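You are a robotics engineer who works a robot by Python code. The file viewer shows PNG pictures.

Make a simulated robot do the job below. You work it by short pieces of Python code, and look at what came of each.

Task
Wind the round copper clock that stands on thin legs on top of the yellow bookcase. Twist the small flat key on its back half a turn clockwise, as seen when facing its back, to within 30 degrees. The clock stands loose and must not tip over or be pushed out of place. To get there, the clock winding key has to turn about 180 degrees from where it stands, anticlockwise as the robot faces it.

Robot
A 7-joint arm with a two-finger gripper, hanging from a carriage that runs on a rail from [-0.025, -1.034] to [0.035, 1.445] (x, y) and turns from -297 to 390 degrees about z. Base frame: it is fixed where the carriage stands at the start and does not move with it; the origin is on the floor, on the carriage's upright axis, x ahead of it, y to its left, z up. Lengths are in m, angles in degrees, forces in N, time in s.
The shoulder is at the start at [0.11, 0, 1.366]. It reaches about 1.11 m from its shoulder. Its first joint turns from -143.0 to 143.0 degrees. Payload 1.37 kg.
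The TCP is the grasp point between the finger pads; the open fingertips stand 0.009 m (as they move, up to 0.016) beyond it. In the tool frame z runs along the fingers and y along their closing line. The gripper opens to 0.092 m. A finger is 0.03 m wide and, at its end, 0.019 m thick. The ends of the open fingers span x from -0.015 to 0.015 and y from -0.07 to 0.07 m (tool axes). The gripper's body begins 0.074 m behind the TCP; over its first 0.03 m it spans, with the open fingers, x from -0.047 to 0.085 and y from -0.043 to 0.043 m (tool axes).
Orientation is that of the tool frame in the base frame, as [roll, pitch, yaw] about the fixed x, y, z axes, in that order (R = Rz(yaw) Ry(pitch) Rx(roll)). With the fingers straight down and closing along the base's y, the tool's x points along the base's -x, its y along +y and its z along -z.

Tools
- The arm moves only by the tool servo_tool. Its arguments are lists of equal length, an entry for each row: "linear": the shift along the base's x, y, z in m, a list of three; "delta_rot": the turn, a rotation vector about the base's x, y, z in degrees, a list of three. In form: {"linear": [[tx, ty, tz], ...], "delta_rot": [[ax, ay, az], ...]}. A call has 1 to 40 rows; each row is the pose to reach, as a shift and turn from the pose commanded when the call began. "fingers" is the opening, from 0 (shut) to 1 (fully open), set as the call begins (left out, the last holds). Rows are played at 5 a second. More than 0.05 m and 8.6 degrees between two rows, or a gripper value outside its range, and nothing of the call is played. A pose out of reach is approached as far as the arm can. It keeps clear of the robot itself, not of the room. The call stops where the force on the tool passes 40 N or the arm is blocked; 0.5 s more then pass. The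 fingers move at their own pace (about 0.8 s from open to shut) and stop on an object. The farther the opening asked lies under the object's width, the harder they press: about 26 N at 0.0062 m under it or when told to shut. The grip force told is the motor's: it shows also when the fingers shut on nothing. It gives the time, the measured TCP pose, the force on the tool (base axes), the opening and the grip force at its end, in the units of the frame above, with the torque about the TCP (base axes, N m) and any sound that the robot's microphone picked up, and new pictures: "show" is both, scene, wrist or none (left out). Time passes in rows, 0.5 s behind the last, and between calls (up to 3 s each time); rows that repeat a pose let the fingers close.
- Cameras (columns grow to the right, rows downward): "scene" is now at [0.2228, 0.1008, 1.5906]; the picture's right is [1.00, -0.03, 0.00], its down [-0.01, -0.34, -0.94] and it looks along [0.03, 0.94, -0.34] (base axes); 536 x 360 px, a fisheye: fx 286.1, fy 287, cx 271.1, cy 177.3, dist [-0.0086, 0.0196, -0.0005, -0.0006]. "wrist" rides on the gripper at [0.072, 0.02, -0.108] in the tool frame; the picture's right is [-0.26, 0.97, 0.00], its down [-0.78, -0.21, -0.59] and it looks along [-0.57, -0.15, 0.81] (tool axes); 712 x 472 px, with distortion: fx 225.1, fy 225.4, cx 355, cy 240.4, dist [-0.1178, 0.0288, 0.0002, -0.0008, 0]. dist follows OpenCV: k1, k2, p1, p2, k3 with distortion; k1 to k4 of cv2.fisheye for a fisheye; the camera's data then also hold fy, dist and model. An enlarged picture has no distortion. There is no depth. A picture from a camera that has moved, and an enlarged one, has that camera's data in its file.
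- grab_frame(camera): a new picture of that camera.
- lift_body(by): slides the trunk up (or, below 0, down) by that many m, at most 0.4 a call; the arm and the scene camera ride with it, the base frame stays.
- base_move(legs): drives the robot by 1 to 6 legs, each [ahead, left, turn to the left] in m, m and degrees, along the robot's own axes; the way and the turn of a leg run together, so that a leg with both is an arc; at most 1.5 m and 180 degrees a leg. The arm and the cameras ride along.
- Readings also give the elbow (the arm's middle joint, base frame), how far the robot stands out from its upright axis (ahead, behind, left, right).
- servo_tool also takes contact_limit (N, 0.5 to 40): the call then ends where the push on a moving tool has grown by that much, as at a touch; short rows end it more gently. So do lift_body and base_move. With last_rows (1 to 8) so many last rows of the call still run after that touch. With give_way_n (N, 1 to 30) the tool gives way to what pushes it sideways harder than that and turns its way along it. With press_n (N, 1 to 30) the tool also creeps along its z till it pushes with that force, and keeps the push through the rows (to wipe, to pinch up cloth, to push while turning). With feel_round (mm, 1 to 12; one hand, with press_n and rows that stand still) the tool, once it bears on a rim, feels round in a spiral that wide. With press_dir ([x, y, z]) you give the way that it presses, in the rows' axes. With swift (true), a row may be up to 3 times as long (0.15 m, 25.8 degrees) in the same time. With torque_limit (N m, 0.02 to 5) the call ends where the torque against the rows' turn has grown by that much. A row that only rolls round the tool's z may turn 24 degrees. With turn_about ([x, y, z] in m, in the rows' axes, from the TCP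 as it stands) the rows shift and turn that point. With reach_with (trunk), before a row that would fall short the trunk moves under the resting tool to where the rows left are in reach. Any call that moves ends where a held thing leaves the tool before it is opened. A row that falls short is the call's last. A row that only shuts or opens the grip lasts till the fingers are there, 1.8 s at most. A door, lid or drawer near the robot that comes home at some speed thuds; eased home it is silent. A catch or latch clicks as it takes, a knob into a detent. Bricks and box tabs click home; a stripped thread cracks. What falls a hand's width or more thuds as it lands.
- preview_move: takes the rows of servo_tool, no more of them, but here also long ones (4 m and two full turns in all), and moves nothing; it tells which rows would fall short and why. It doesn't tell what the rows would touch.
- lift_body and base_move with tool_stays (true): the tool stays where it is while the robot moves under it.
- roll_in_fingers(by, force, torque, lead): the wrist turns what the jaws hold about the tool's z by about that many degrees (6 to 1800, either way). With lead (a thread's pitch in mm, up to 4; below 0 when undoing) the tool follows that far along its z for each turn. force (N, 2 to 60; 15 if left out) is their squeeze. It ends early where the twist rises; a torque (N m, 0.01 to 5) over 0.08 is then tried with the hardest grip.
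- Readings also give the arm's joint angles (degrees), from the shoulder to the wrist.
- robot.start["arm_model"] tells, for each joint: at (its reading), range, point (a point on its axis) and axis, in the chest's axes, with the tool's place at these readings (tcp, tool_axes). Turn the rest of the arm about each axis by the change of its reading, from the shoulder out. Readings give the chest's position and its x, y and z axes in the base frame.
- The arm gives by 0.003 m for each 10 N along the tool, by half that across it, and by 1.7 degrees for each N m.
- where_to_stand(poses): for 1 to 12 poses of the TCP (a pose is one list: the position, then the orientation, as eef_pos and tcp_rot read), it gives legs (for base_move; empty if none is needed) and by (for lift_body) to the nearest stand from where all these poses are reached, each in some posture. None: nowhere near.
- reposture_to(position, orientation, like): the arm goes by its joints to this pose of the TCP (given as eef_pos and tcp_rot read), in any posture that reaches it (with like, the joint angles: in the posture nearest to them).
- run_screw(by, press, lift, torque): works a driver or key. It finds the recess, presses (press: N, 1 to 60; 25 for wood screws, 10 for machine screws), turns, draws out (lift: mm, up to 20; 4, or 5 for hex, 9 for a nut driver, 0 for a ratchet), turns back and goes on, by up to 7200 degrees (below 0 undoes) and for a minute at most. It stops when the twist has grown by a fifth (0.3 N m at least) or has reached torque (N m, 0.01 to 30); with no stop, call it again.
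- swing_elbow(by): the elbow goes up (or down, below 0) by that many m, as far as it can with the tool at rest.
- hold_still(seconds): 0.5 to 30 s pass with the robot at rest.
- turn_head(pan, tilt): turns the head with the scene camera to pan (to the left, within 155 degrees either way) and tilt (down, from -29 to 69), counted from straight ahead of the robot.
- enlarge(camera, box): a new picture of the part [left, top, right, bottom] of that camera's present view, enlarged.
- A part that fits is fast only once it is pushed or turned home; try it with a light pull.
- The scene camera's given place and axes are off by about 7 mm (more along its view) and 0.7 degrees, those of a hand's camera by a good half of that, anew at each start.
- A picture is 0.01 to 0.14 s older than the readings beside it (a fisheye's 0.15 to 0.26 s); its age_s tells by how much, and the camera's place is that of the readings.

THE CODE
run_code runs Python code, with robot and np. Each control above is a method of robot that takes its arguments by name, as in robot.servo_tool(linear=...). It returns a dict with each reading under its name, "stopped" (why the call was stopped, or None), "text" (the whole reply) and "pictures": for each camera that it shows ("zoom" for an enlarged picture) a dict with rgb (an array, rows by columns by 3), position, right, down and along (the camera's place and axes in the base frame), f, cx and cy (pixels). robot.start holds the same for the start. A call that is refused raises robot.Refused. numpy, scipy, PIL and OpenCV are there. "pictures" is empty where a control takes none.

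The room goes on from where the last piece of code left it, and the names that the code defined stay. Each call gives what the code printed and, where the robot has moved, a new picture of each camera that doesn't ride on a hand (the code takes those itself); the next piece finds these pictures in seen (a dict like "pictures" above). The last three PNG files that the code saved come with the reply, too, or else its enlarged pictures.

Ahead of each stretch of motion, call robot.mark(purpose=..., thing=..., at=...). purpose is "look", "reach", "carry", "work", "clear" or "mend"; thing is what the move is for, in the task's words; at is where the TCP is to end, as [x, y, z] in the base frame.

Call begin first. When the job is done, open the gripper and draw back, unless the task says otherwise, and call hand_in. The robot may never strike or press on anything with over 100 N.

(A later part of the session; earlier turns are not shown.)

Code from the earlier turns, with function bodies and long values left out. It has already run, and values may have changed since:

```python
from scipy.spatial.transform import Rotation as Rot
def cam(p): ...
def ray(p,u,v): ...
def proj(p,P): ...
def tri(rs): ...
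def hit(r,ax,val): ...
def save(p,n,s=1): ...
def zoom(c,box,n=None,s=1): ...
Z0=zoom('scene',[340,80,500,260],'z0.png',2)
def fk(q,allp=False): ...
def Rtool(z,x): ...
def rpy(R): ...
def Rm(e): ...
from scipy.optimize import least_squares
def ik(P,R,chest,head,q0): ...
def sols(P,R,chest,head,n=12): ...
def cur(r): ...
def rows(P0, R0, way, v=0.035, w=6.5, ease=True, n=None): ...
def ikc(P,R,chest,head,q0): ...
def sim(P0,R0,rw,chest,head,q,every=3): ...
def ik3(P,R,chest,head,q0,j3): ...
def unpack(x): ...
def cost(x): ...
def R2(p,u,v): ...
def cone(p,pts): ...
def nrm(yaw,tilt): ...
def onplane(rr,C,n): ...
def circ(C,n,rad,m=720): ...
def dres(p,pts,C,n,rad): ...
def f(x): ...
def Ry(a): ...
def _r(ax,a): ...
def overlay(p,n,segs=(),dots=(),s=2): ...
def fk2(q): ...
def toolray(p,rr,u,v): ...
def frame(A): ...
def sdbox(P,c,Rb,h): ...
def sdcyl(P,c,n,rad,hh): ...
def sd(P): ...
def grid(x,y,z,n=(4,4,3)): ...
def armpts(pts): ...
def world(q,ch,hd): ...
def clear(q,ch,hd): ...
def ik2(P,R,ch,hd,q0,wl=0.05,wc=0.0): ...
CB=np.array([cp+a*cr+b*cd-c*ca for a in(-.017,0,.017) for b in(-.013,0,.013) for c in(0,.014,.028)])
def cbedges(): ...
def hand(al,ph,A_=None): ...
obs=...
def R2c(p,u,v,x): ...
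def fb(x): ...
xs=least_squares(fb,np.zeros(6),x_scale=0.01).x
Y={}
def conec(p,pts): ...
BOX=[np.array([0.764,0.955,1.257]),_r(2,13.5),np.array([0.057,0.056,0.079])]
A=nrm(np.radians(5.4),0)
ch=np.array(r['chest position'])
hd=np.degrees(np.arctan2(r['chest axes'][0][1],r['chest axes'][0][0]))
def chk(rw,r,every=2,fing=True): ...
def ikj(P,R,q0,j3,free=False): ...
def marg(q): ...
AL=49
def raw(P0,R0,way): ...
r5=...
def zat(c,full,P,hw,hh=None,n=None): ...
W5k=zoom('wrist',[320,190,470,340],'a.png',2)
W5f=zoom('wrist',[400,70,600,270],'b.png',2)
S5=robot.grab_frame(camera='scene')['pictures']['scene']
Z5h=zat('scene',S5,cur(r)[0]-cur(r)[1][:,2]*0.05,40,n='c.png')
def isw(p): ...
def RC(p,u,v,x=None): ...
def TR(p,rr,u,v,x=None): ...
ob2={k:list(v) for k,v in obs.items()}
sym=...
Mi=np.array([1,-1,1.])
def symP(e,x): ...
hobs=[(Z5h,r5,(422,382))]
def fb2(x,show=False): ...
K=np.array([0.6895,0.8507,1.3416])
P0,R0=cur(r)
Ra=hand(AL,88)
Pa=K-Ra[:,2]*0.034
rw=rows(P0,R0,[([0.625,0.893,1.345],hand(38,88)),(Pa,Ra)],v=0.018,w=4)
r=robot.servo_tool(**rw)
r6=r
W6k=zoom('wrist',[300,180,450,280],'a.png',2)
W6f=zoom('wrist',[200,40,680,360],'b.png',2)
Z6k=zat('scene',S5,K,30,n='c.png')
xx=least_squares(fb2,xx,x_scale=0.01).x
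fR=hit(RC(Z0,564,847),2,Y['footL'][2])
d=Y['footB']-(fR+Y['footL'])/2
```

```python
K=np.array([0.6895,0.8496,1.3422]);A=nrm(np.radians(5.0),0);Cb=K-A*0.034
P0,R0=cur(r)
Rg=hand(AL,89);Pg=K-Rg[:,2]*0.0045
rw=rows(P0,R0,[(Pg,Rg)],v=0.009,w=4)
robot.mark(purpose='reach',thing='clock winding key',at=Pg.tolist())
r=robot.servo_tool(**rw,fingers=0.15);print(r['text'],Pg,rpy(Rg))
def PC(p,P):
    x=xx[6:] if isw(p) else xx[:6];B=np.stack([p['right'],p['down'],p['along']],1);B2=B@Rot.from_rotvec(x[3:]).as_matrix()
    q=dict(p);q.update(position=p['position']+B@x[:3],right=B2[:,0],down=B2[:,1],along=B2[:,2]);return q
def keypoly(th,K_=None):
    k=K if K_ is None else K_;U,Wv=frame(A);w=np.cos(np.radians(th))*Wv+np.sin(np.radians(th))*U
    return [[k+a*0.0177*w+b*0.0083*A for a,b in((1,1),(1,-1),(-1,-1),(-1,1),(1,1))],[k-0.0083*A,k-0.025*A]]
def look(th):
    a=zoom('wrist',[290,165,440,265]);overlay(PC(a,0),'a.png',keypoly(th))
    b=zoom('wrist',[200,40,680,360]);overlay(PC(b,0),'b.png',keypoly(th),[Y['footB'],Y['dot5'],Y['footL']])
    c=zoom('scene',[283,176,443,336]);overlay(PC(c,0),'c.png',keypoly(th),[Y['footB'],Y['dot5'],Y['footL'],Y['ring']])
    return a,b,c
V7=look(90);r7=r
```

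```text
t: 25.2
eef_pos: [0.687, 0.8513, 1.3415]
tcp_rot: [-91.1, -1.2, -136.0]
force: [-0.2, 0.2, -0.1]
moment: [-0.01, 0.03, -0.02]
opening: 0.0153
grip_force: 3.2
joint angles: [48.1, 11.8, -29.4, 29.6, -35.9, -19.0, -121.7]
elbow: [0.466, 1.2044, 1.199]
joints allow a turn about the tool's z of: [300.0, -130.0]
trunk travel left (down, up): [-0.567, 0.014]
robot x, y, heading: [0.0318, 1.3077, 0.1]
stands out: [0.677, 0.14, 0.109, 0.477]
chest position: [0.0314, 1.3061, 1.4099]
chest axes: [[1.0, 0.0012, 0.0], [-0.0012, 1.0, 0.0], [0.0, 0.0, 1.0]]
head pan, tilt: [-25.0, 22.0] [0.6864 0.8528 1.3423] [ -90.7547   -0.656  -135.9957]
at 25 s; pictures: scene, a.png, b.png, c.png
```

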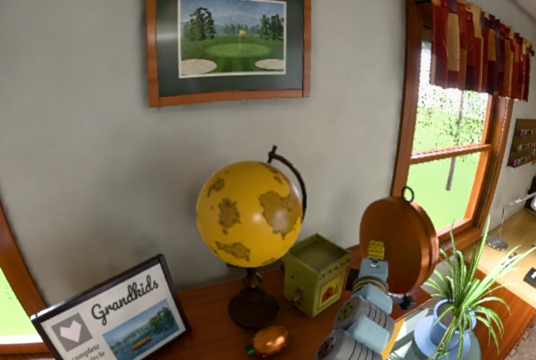

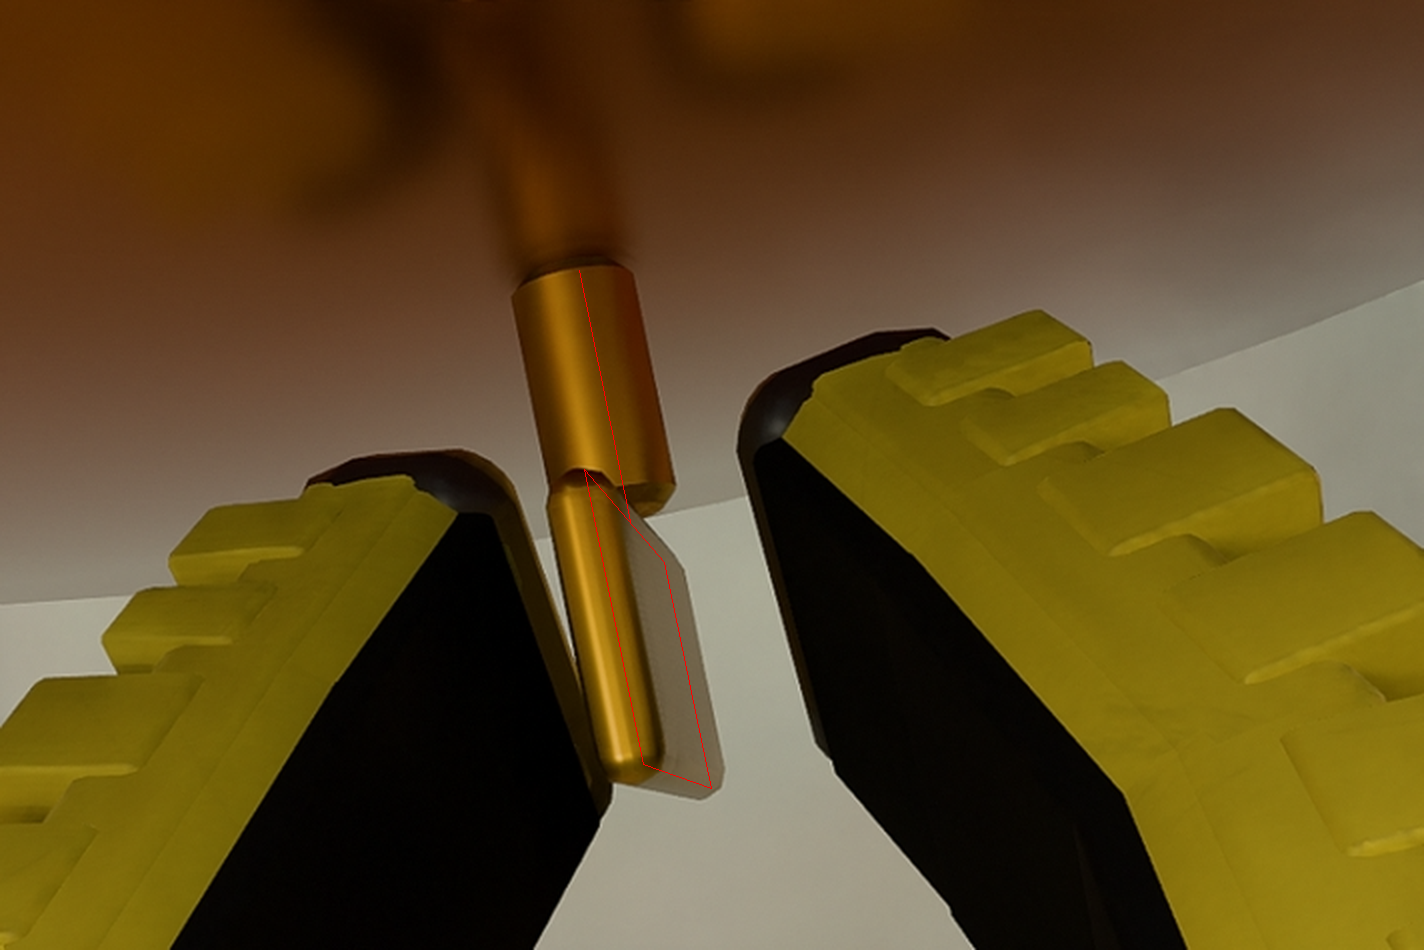

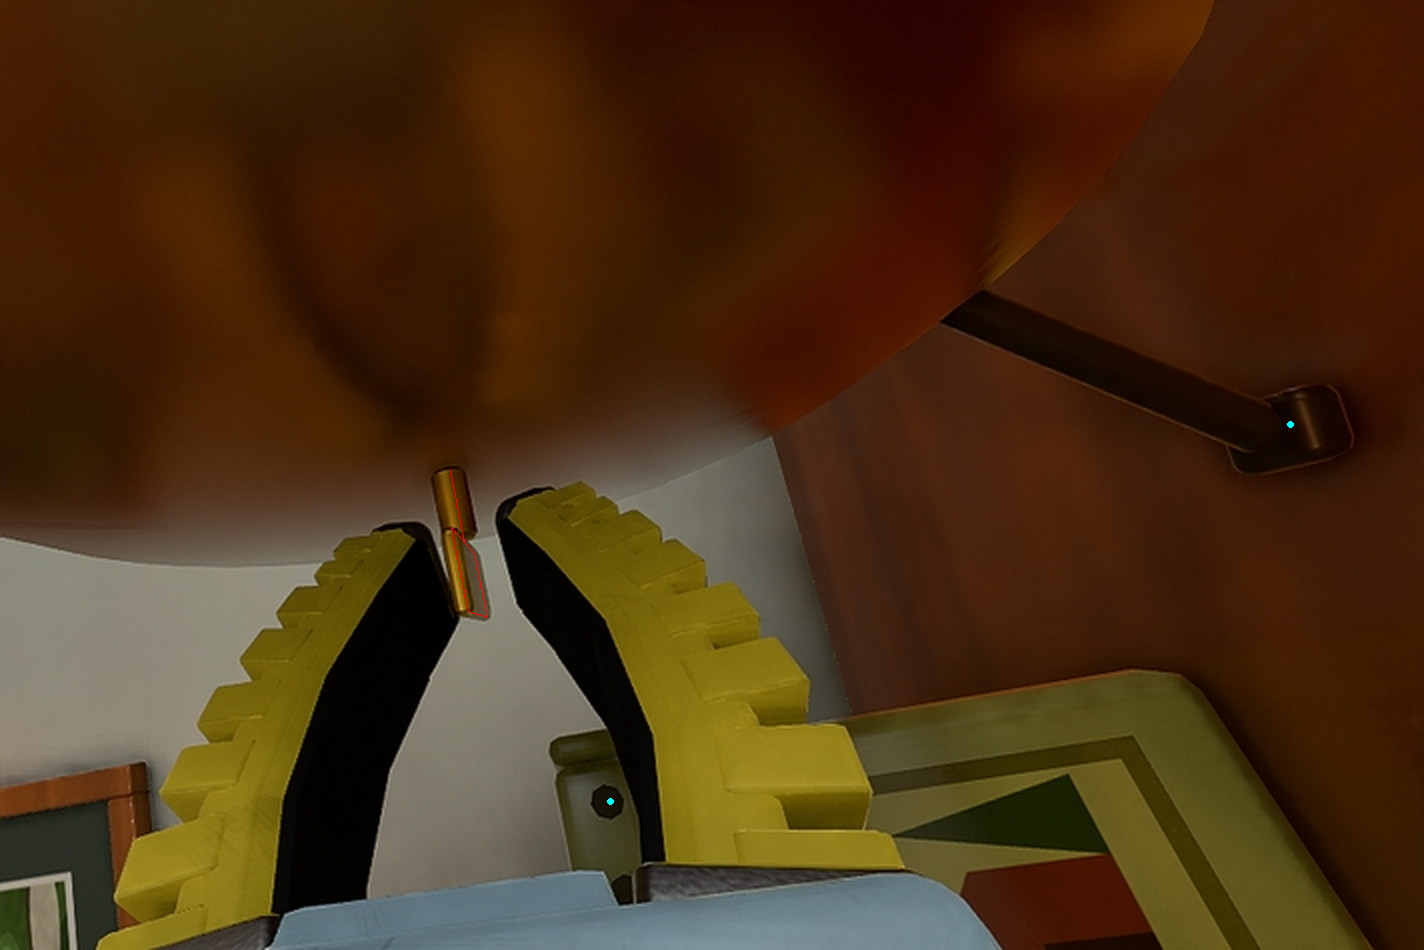

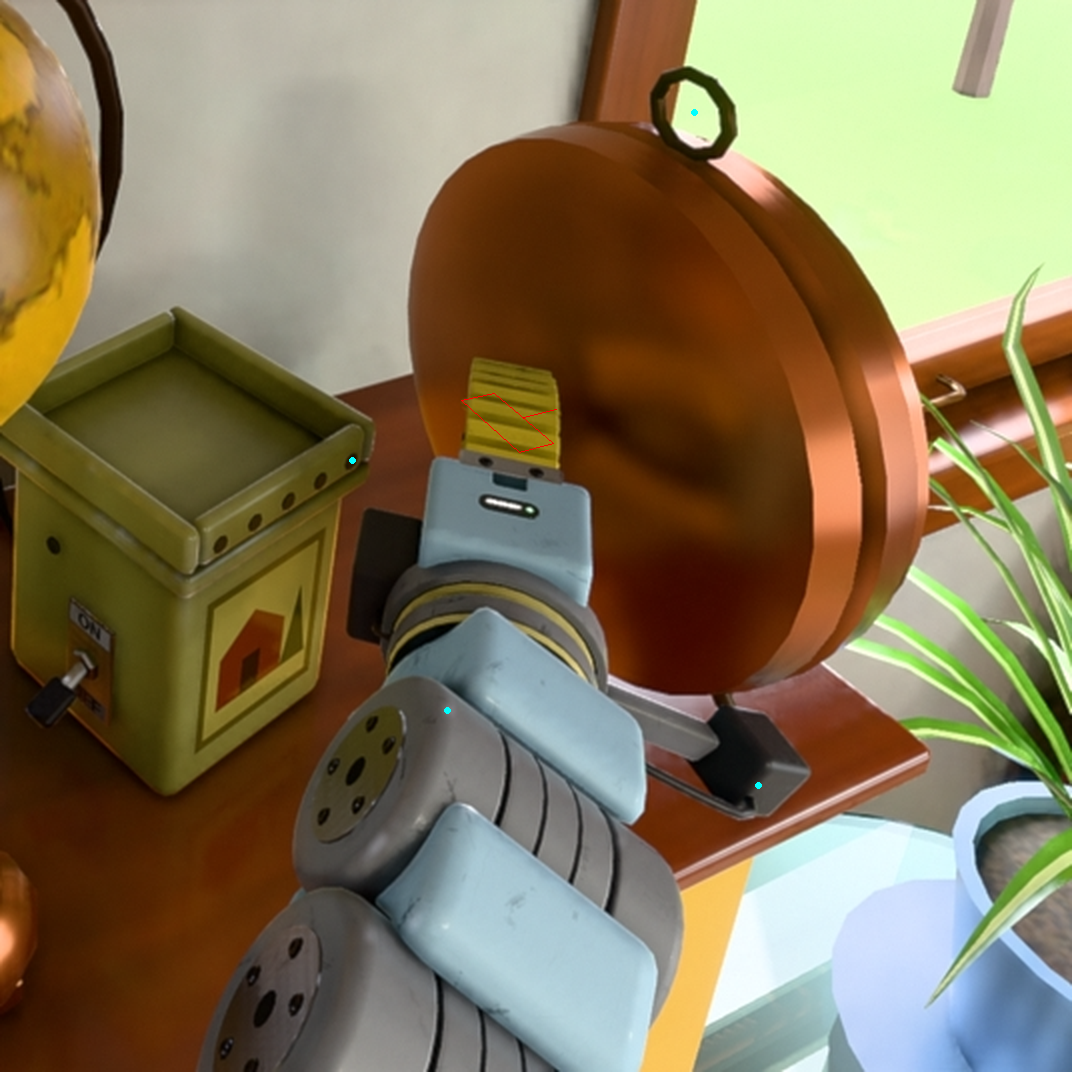

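```python
K=K+[0,0,0.0003]
d=[-0.0005,0.0011,0.001]
robot.mark(purpose='reach',thing='clock winding key',at=(cur(r)[0]+d).tolist())
r=robot.servo_tool(linear=[d,d],delta_rot=[[0,0,0]]*2,fingers=0.0);print(r['text'])
V8=look(90);r8=r
P0,R0=cur(r);print('key in tool',R0.T@(K-P0))
def turn(P0,R0,ang,step=3.0,K_=None):
    k=K if K_ is None else K_
    n=int(np.ceil(abs(ang)/step))+2;sp=np.ones(n);sp[[0,-1]]=.35;sp[[1,-2]]=.7
    an=np.cumsum(sp)/sp.sum()*ang
    rv=np.outer(an,-A);return dict(linear=(k+Rot.from_rotvec(rv,degrees=True).apply(P0-k)-P0).round(5).tolist(),delta_rot=rv.round(3).tolist())
rw=turn(P0,R0,33);chk(rw,r)
```

```text
t: 25.7
eef_pos: [0.6848, 0.8519, 1.3425]
tcp_rot: [-91.3, -0.6, -135.9]
force: [0.5, 1.4, 1.2]
moment: [-0.04, -0.02, 0.05]
opening: 0.0
grip_force: 22.4
joint angles: [47.8, 11.9, -29.5, 29.7, -36.2, -19.1, -121.4]
elbow: [0.4686, 1.2049, 1.2036]
joints allow a turn about the tool's z of: [300.0, -130.0]
trunk travel left (down, up): [-0.567, 0.014]
robot x, y, heading: [0.0318, 1.3078, 0.1]
stands out: [0.676, 0.14, 0.109, 0.476]
chest position: [0.0315, 1.3062, 1.4099]
chest axes: [[1.0, 0.0013, 0.0002], [-0.0013, 1.0, 0.0], [-0.0002, 0.0, 1.0]]
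head pan, tilt: [-25.0, 22.0]
key in tool [-0.0018 -0.0001  0.0049]
0 [0.685 0.852 1.342] [  46.   12.  -26.   30.  -33.  -20. -118.] 0.0 arm box:0.067 clock:0.078 | hand clock:0.040 box:0.044 | fing clock:0.006
2 [0.685 0.852 1.342] [  45.   11.  -23.   30.  -27.  -18. -112.] 0.0 arm box:0.066 clock:0.078 | hand clock:0.040 box:0.042 | fing clock:0.006
4 [0.685 0.852 1.341] [  45.   11.  -21.   30.  -23.  -16. -108.] 0.0 arm box:0.065 clock:0.078 | hand box:0.039 clock:0.040 | fing clock:0.006
6 [0.685 0.852 1.341] [  46.   10.  -20.   29.  -20.  -13. -103.] 0.0 arm box:0.062 orn:0.072 | hand box:0.036 clock:0.040 | fing clock:0.006
8 [0.685 0.852 1.341] [ 46.  10. -20.  28. -18. -10. -99.] 0.0 arm box:0.058 case:0.059 | hand box:0.033 clock:0.040 | fing clock:0.006
10 [0.685 0.852 1.34 ] [ 47.   9. -20.  27. -16.  -7. -95.] 0.0 arm case:0.041 orn:0.050 | hand box:0.029 clock:0.040 | fing clock:0.006
12 [0.686 0.852 1.34 ] [ 47.   9. -20.  26. -16.  -6. -93.] 0.0 arm case:0.032 orn:0.045 | hand box:0.027 clock:0.040 | fing clock:0.006
every row is in reach
at 26 s; pictures: scene, a.png, b.png, c.png
```

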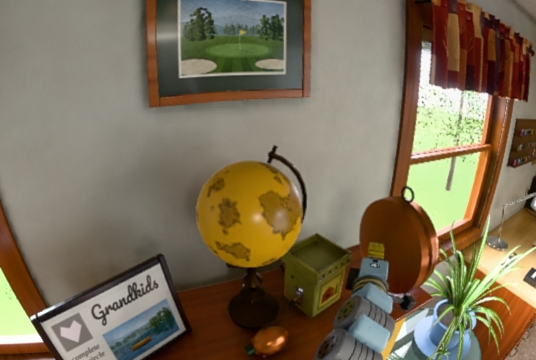

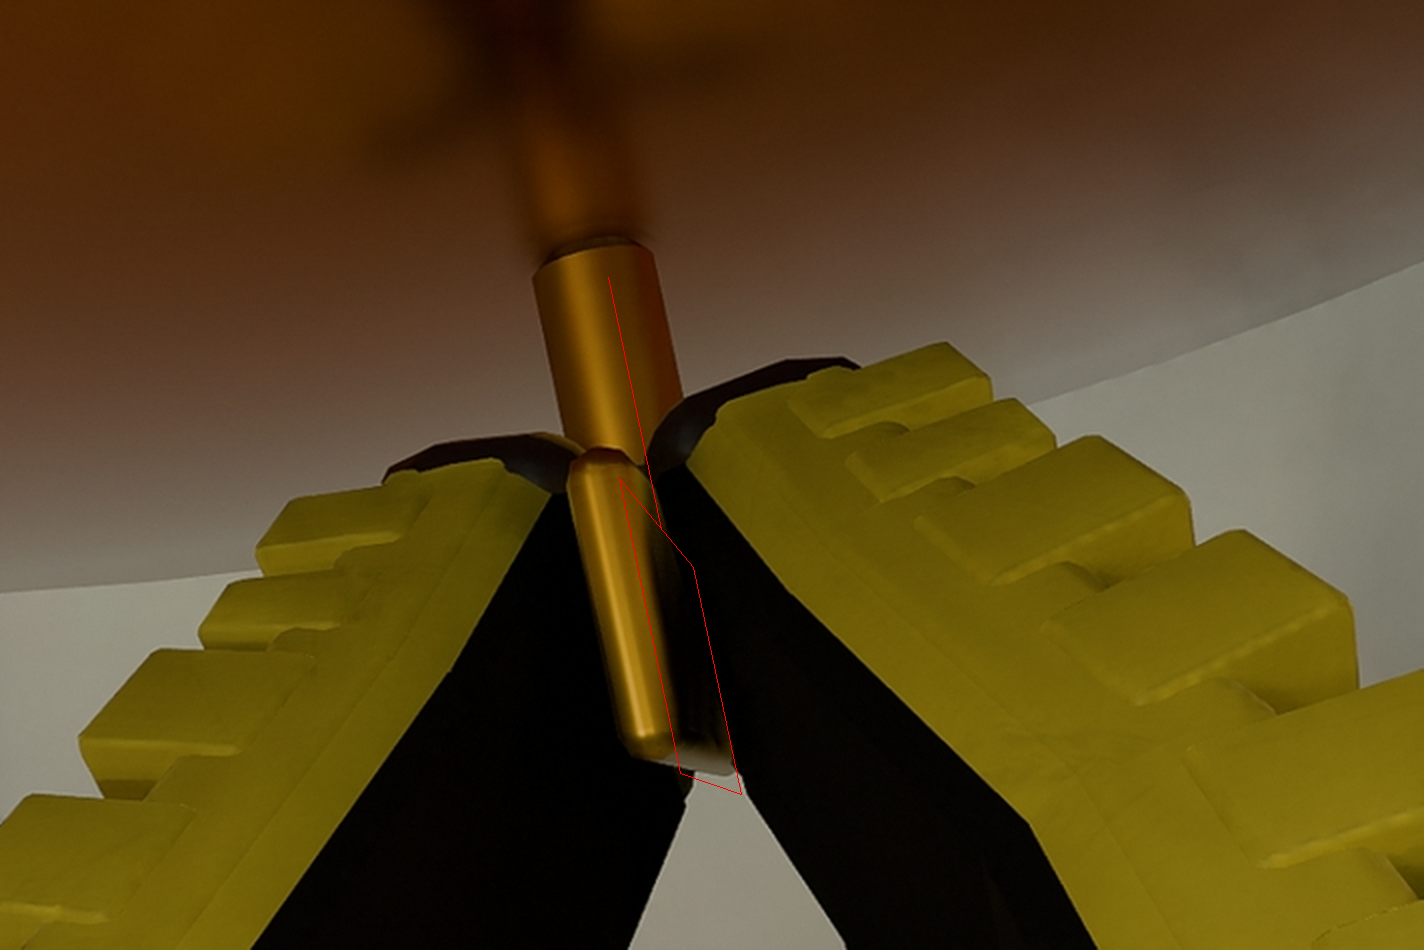

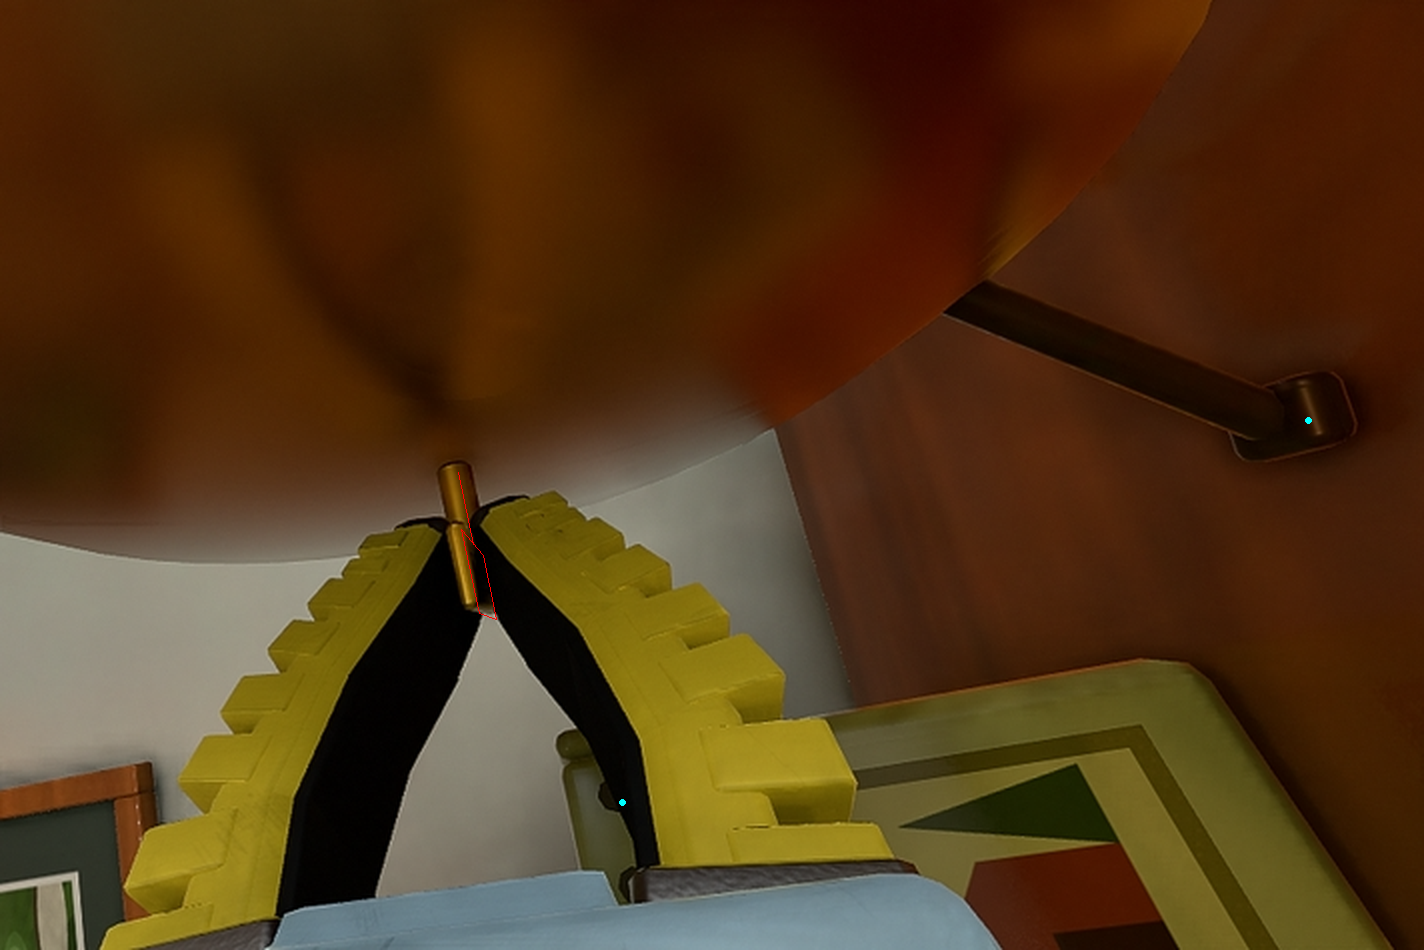

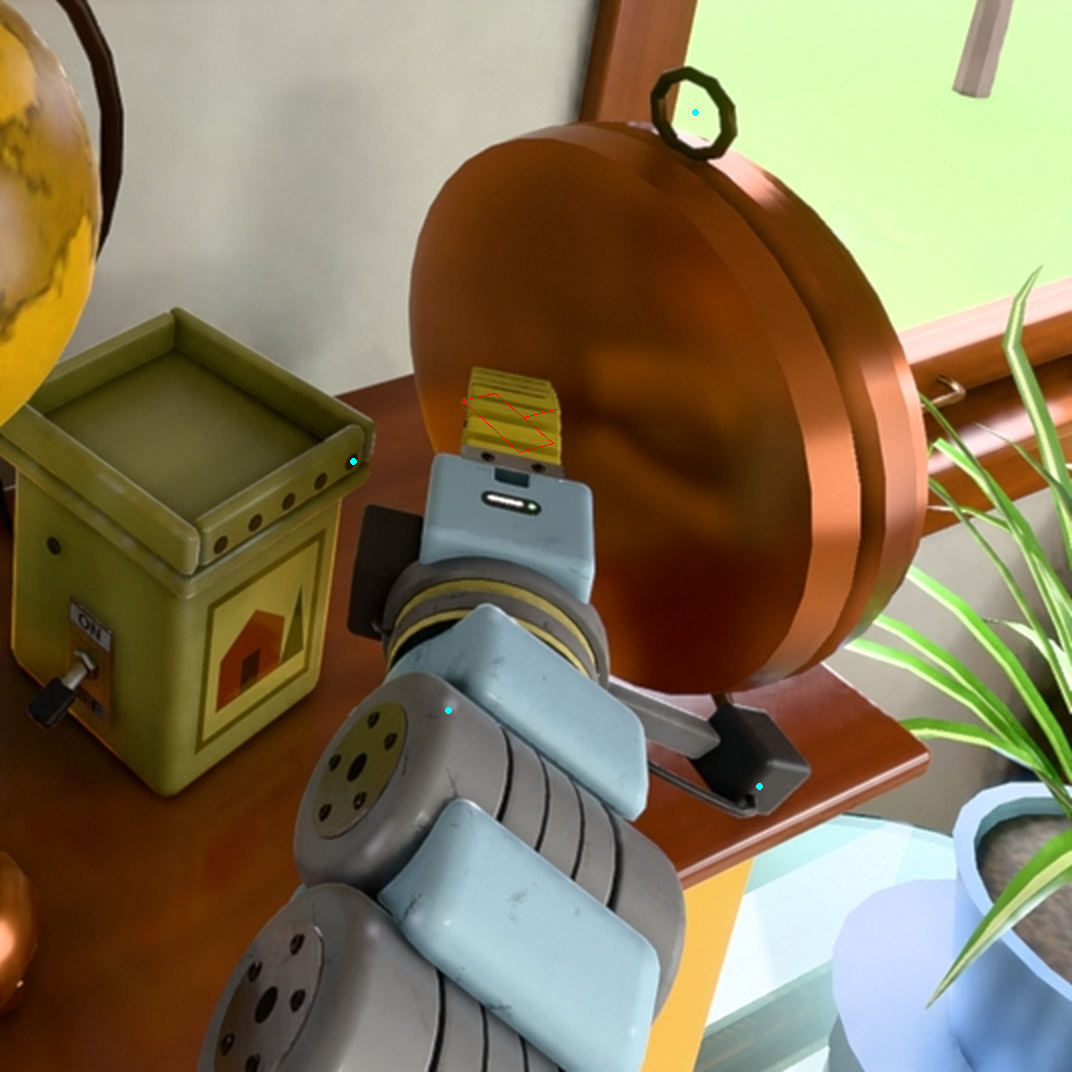

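```python
kt=np.array([-0.0005,0,0.0047])
rw=turn(P0,R0,32,step=3,K_=P0+R0@kt)
robot.mark(purpose='work',thing='clock winding key',at=(P0+rw['linear'][-1]).tolist())
r=robot.servo_tool(**rw);print(r['text'])
V9=look(122);r9=r
P0,R0=cur(r);print('key in tool',R0.T@(K-P0))
def angs(R):
    U,Wv=frame(A);b=-R[:,2];return np.degrees([np.arccos(b@A),np.arctan2(b@U,b@Wv),np.arcsin(R[:,1]@A)]).round(1)
print(angs(R0))
```

```text
t: 28.8
eef_pos: [0.687, 0.8537, 1.3404]
tcp_rot: [-65.5, 19.6, -131.5]
force: [-0.1, 2.8, 0.9]
moment: [-0.03, 0.03, 0.05]
opening: 0.0
grip_force: 22.7
joint angles: [51.5, 8.8, -25.3, 25.8, -6.4, -5.4, -112.5]
elbow: [0.4489, 1.1973, 1.1197]
joints allow a turn about the tool's z of: [330.0, -180.0]
trunk travel left (down, up): [-0.567, 0.014]
robot x, y, heading: [0.0318, 1.3078, 0.1]
stands out: [0.68, 0.14, 0.109, 0.476]
chest position: [0.0323, 1.3066, 1.4085]
chest axes: [[1.0, 0.0013, 0.0001], [-0.0013, 1.0, 0.0001], [-0.0001, -0.0001, 1.0]]
head pan, tilt: [-25.0, 22.0]
key in tool [ 0.0006 -0.0003  0.0052]
[ 49.2 121.1  -0.1]
at 29 s; pictures: scene, a.png, b.png, c.png
```

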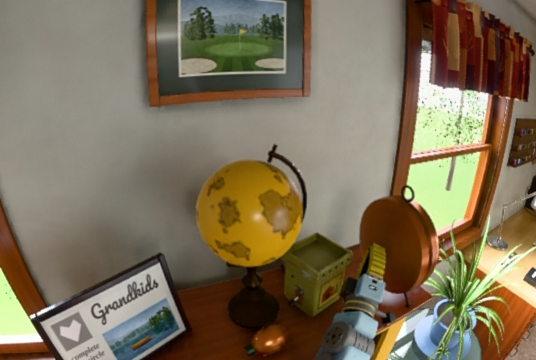

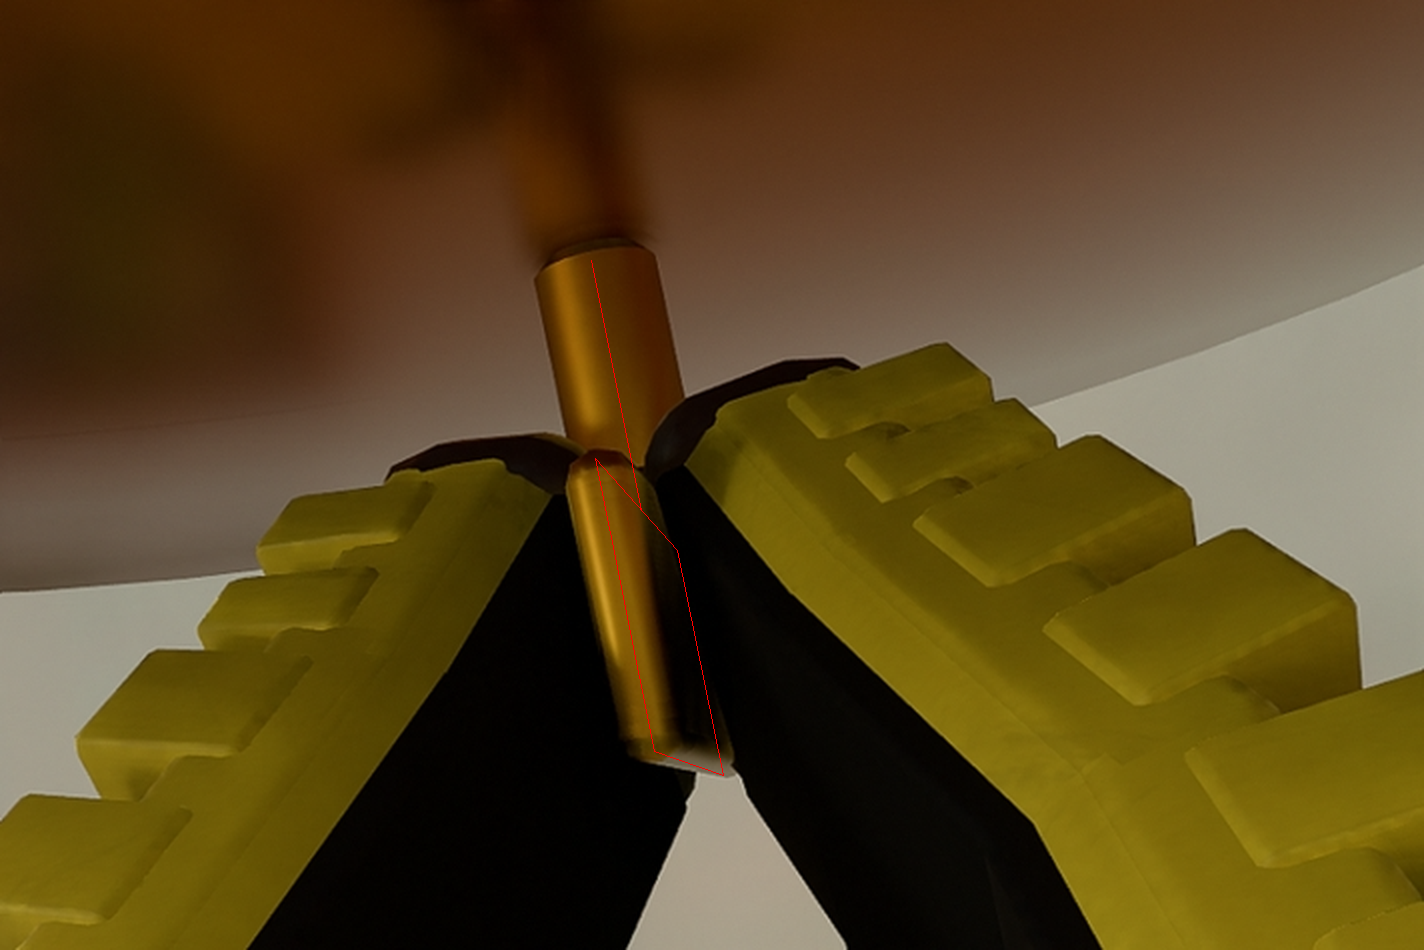

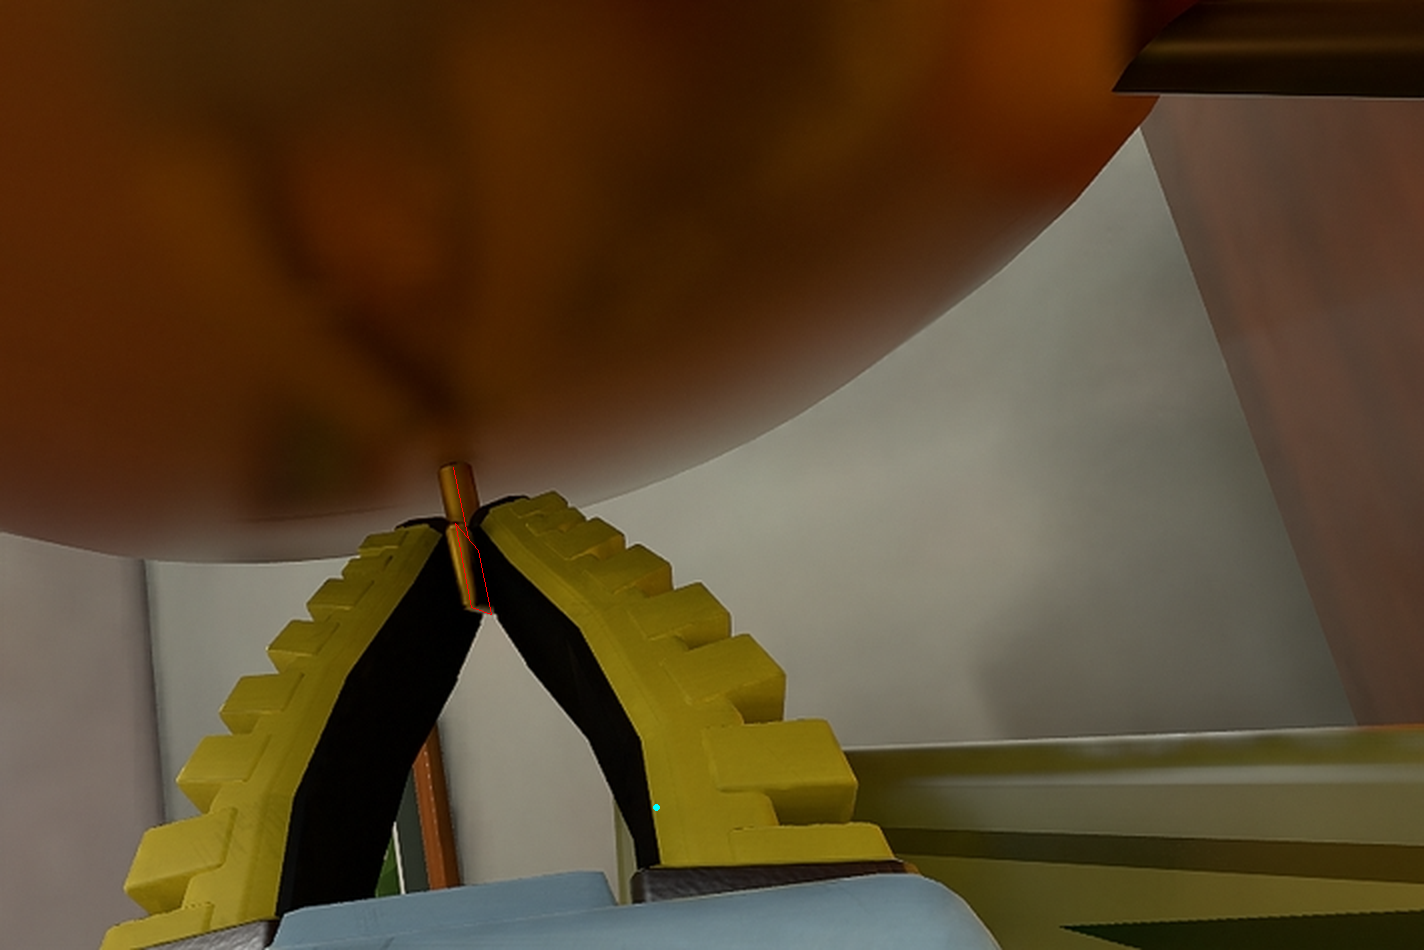

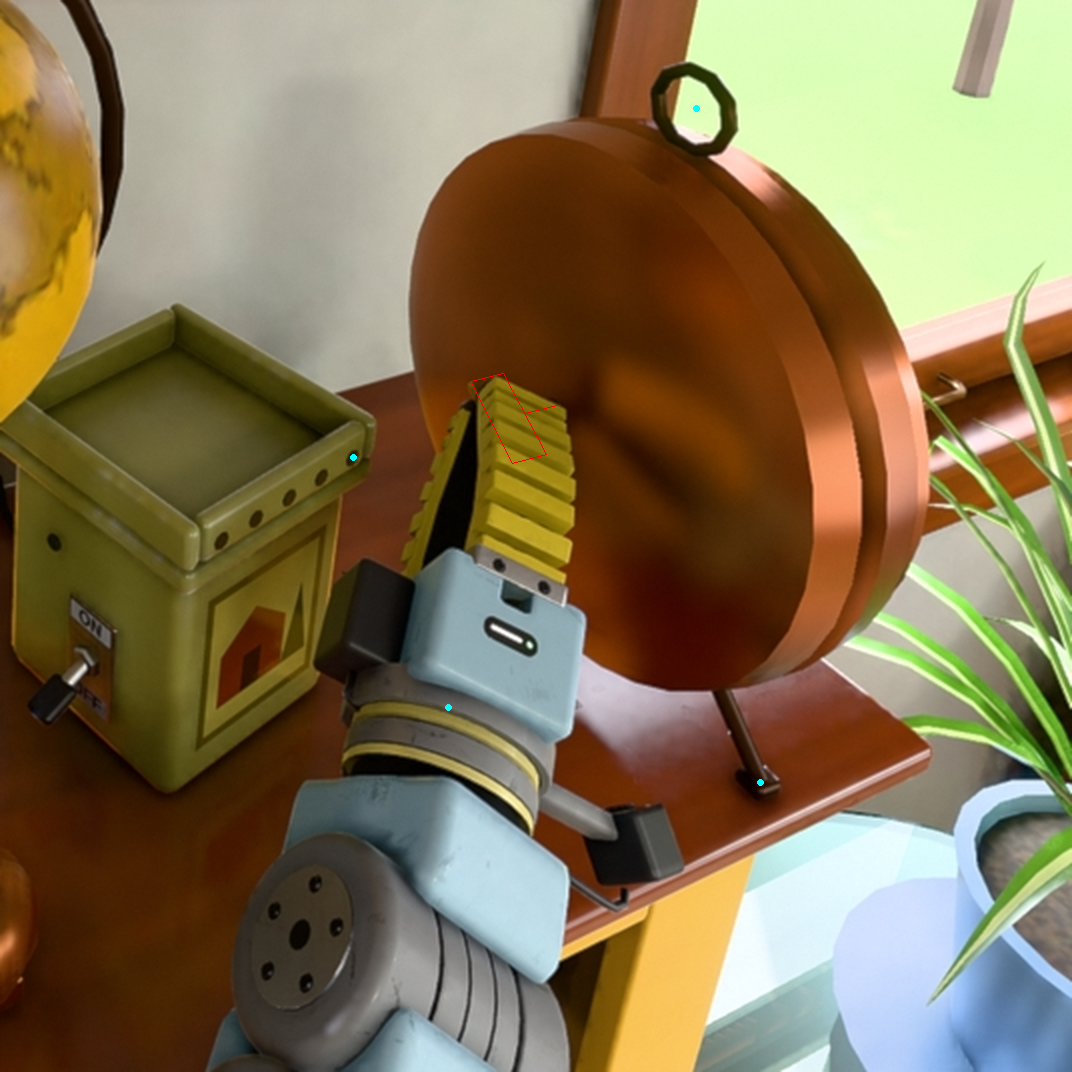

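```python
ke=np.array([0.004,0,-0.003])
def swing(r,ph1,k0,k1,al1=AL,step=6):
    P0,R0=cur(r);al0,ph0,_=angs(R0)
    n=int(np.ceil(abs(ph1-ph0)/step))+2;sp=np.ones(n);sp[[0,-1]]=.35;sp[[1,-2]]=.7
    way=[]
    for t in np.cumsum(sp)/sp.sum():
        R=hand(AL+(al1-AL)*t,ph0+(ph1-ph0)*t);way.append((K-R@(k0+(k1-k0)*t),R))
    Rn=hand(AL,ph0);rw=raw(K-Rn@k0,Rn,way)
    return dict(linear=[[0,0,0]]+rw['linear'],delta_rot=[[0,0,0]]+rw['delta_rot'])
rw=swing(r,32,kt,ke);chk(rw,r)
```

```text
0 [0.687 0.854 1.34 ] [  51.    9.  -25.   26.   -8.   -6. -110.] 0.0 arm case:0.033 orn:0.044 | hand box:0.025 clock:0.041 | fing clock:0.009
2 [0.687 0.854 1.341] [  49.    9.  -24.   27.  -15.   -9. -107.] 0.0 arm case:0.051 box:0.054 | hand box:0.029 clock:0.040 | fing clock:0.008
4 [0.688 0.853 1.342] [  45.   10.  -21.   29.  -22.  -15. -105.] 0.0 arm box:0.060 orn:0.075 | hand box:0.034 clock:0.040 | fing clock:0.008
6 [0.689 0.853 1.342] [  42.   12.  -17.   30.  -25.  -21. -106.] 0.0 arm box:0.062 clock:0.079 | hand clock:0.039 box:0.039 | fing clock:0.008
8 [0.69  0.853 1.342] [  40.   14.  -14.   31.  -27.  -26. -110.] 0.0 arm box:0.062 clock:0.079 | hand clock:0.038 box:0.040 | fing clock:0.008
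10 [0.691 0.852 1.342] [  38.   16.  -11.   30.  -30.  -31. -114.] 0.0 arm box:0.063 case:0.074 | hand clock:0.037 box:0.039 | fing clock:0.008
12 [0.692 0.852 1.341] [  37.   18.  -10.   29.  -34.  -34. -120.] 0.0 arm box:0.063 case:0.074 | hand clock:0.037 box:0.039 | fing clock:0.007
14 [0.693 0.852 1.34 ] [  36.   20.  -11.   27.  -41.  -37. -126.] 0.0 arm globe:0.062 box:0.064 | hand clock:0.036 box:0.038 | fing clock:0.007
16 [0.693 0.852 1.339] [  38.   22.  -13.   25.  -48.  -38. -131.] 0.0 arm globe:0.046 box:0.063 | hand clock:0.036 box:0.037 | fing clock:0.007
17 [0.693 0.852 1.338] [  39.   23.  -15.   24.  -51.  -38. -132.] 0.0 arm globe:0.043 box:0.063 | hand clock:0.036 box:0.037 | fing clock:0.007
every row is in reach
at 29 s; pictures: scene
```

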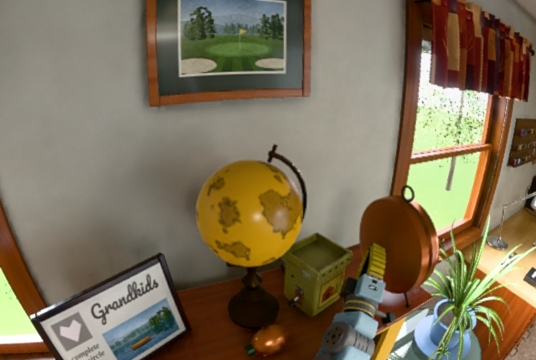

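```python
robot.mark(purpose='reach',thing='clock winding key',at=(P0+rw['linear'][-1]).tolist())
r=robot.servo_tool(**rw,fingers=0.56);print(r['text'])
V10=look(122);r10=r
P0,R0=cur(r);print('key in tool',R0.T@(K-P0),angs(R0),clear(np.array(r['joint angles']),ch,hd))
```

```text
t: 33.2
eef_pos: [0.6924, 0.8514, 1.3383]
tcp_rot: [-140.8, -33.7, -119.5]
force: [0.5, -0.3, 0.2]
moment: [0.01, 0.01, -0.04]
opening: 0.0524
grip_force: 2.0
joint angles: [43.5, 22.5, -18.8, 23.4, -55.0, -37.0, -131.8]
elbow: [0.5288, 1.1355, 1.3191]
joints allow a turn about the tool's z of: [300.0, -40.0]
trunk travel left (down, up): [-0.567, 0.014]
robot x, y, heading: [0.0318, 1.3078, 0.1]
stands out: [0.708, 0.14, 0.109, 0.481]
chest position: [0.0316, 1.3065, 1.4118]
chest axes: [[1.0, 0.0013, 0.0], [-0.0013, 1.0, 0.0], [0.0, 0.0, 1.0]]
head pan, tilt: [-25.0, 22.0]
key in tool [ 0.0048  0.0001 -0.0025] [49.2 31.6  0.1] arm globe:0.042 box:0.060 | hand clock:0.032 box:0.034
at 33 s; pictures: scene, a.png, b.png, c.png
```

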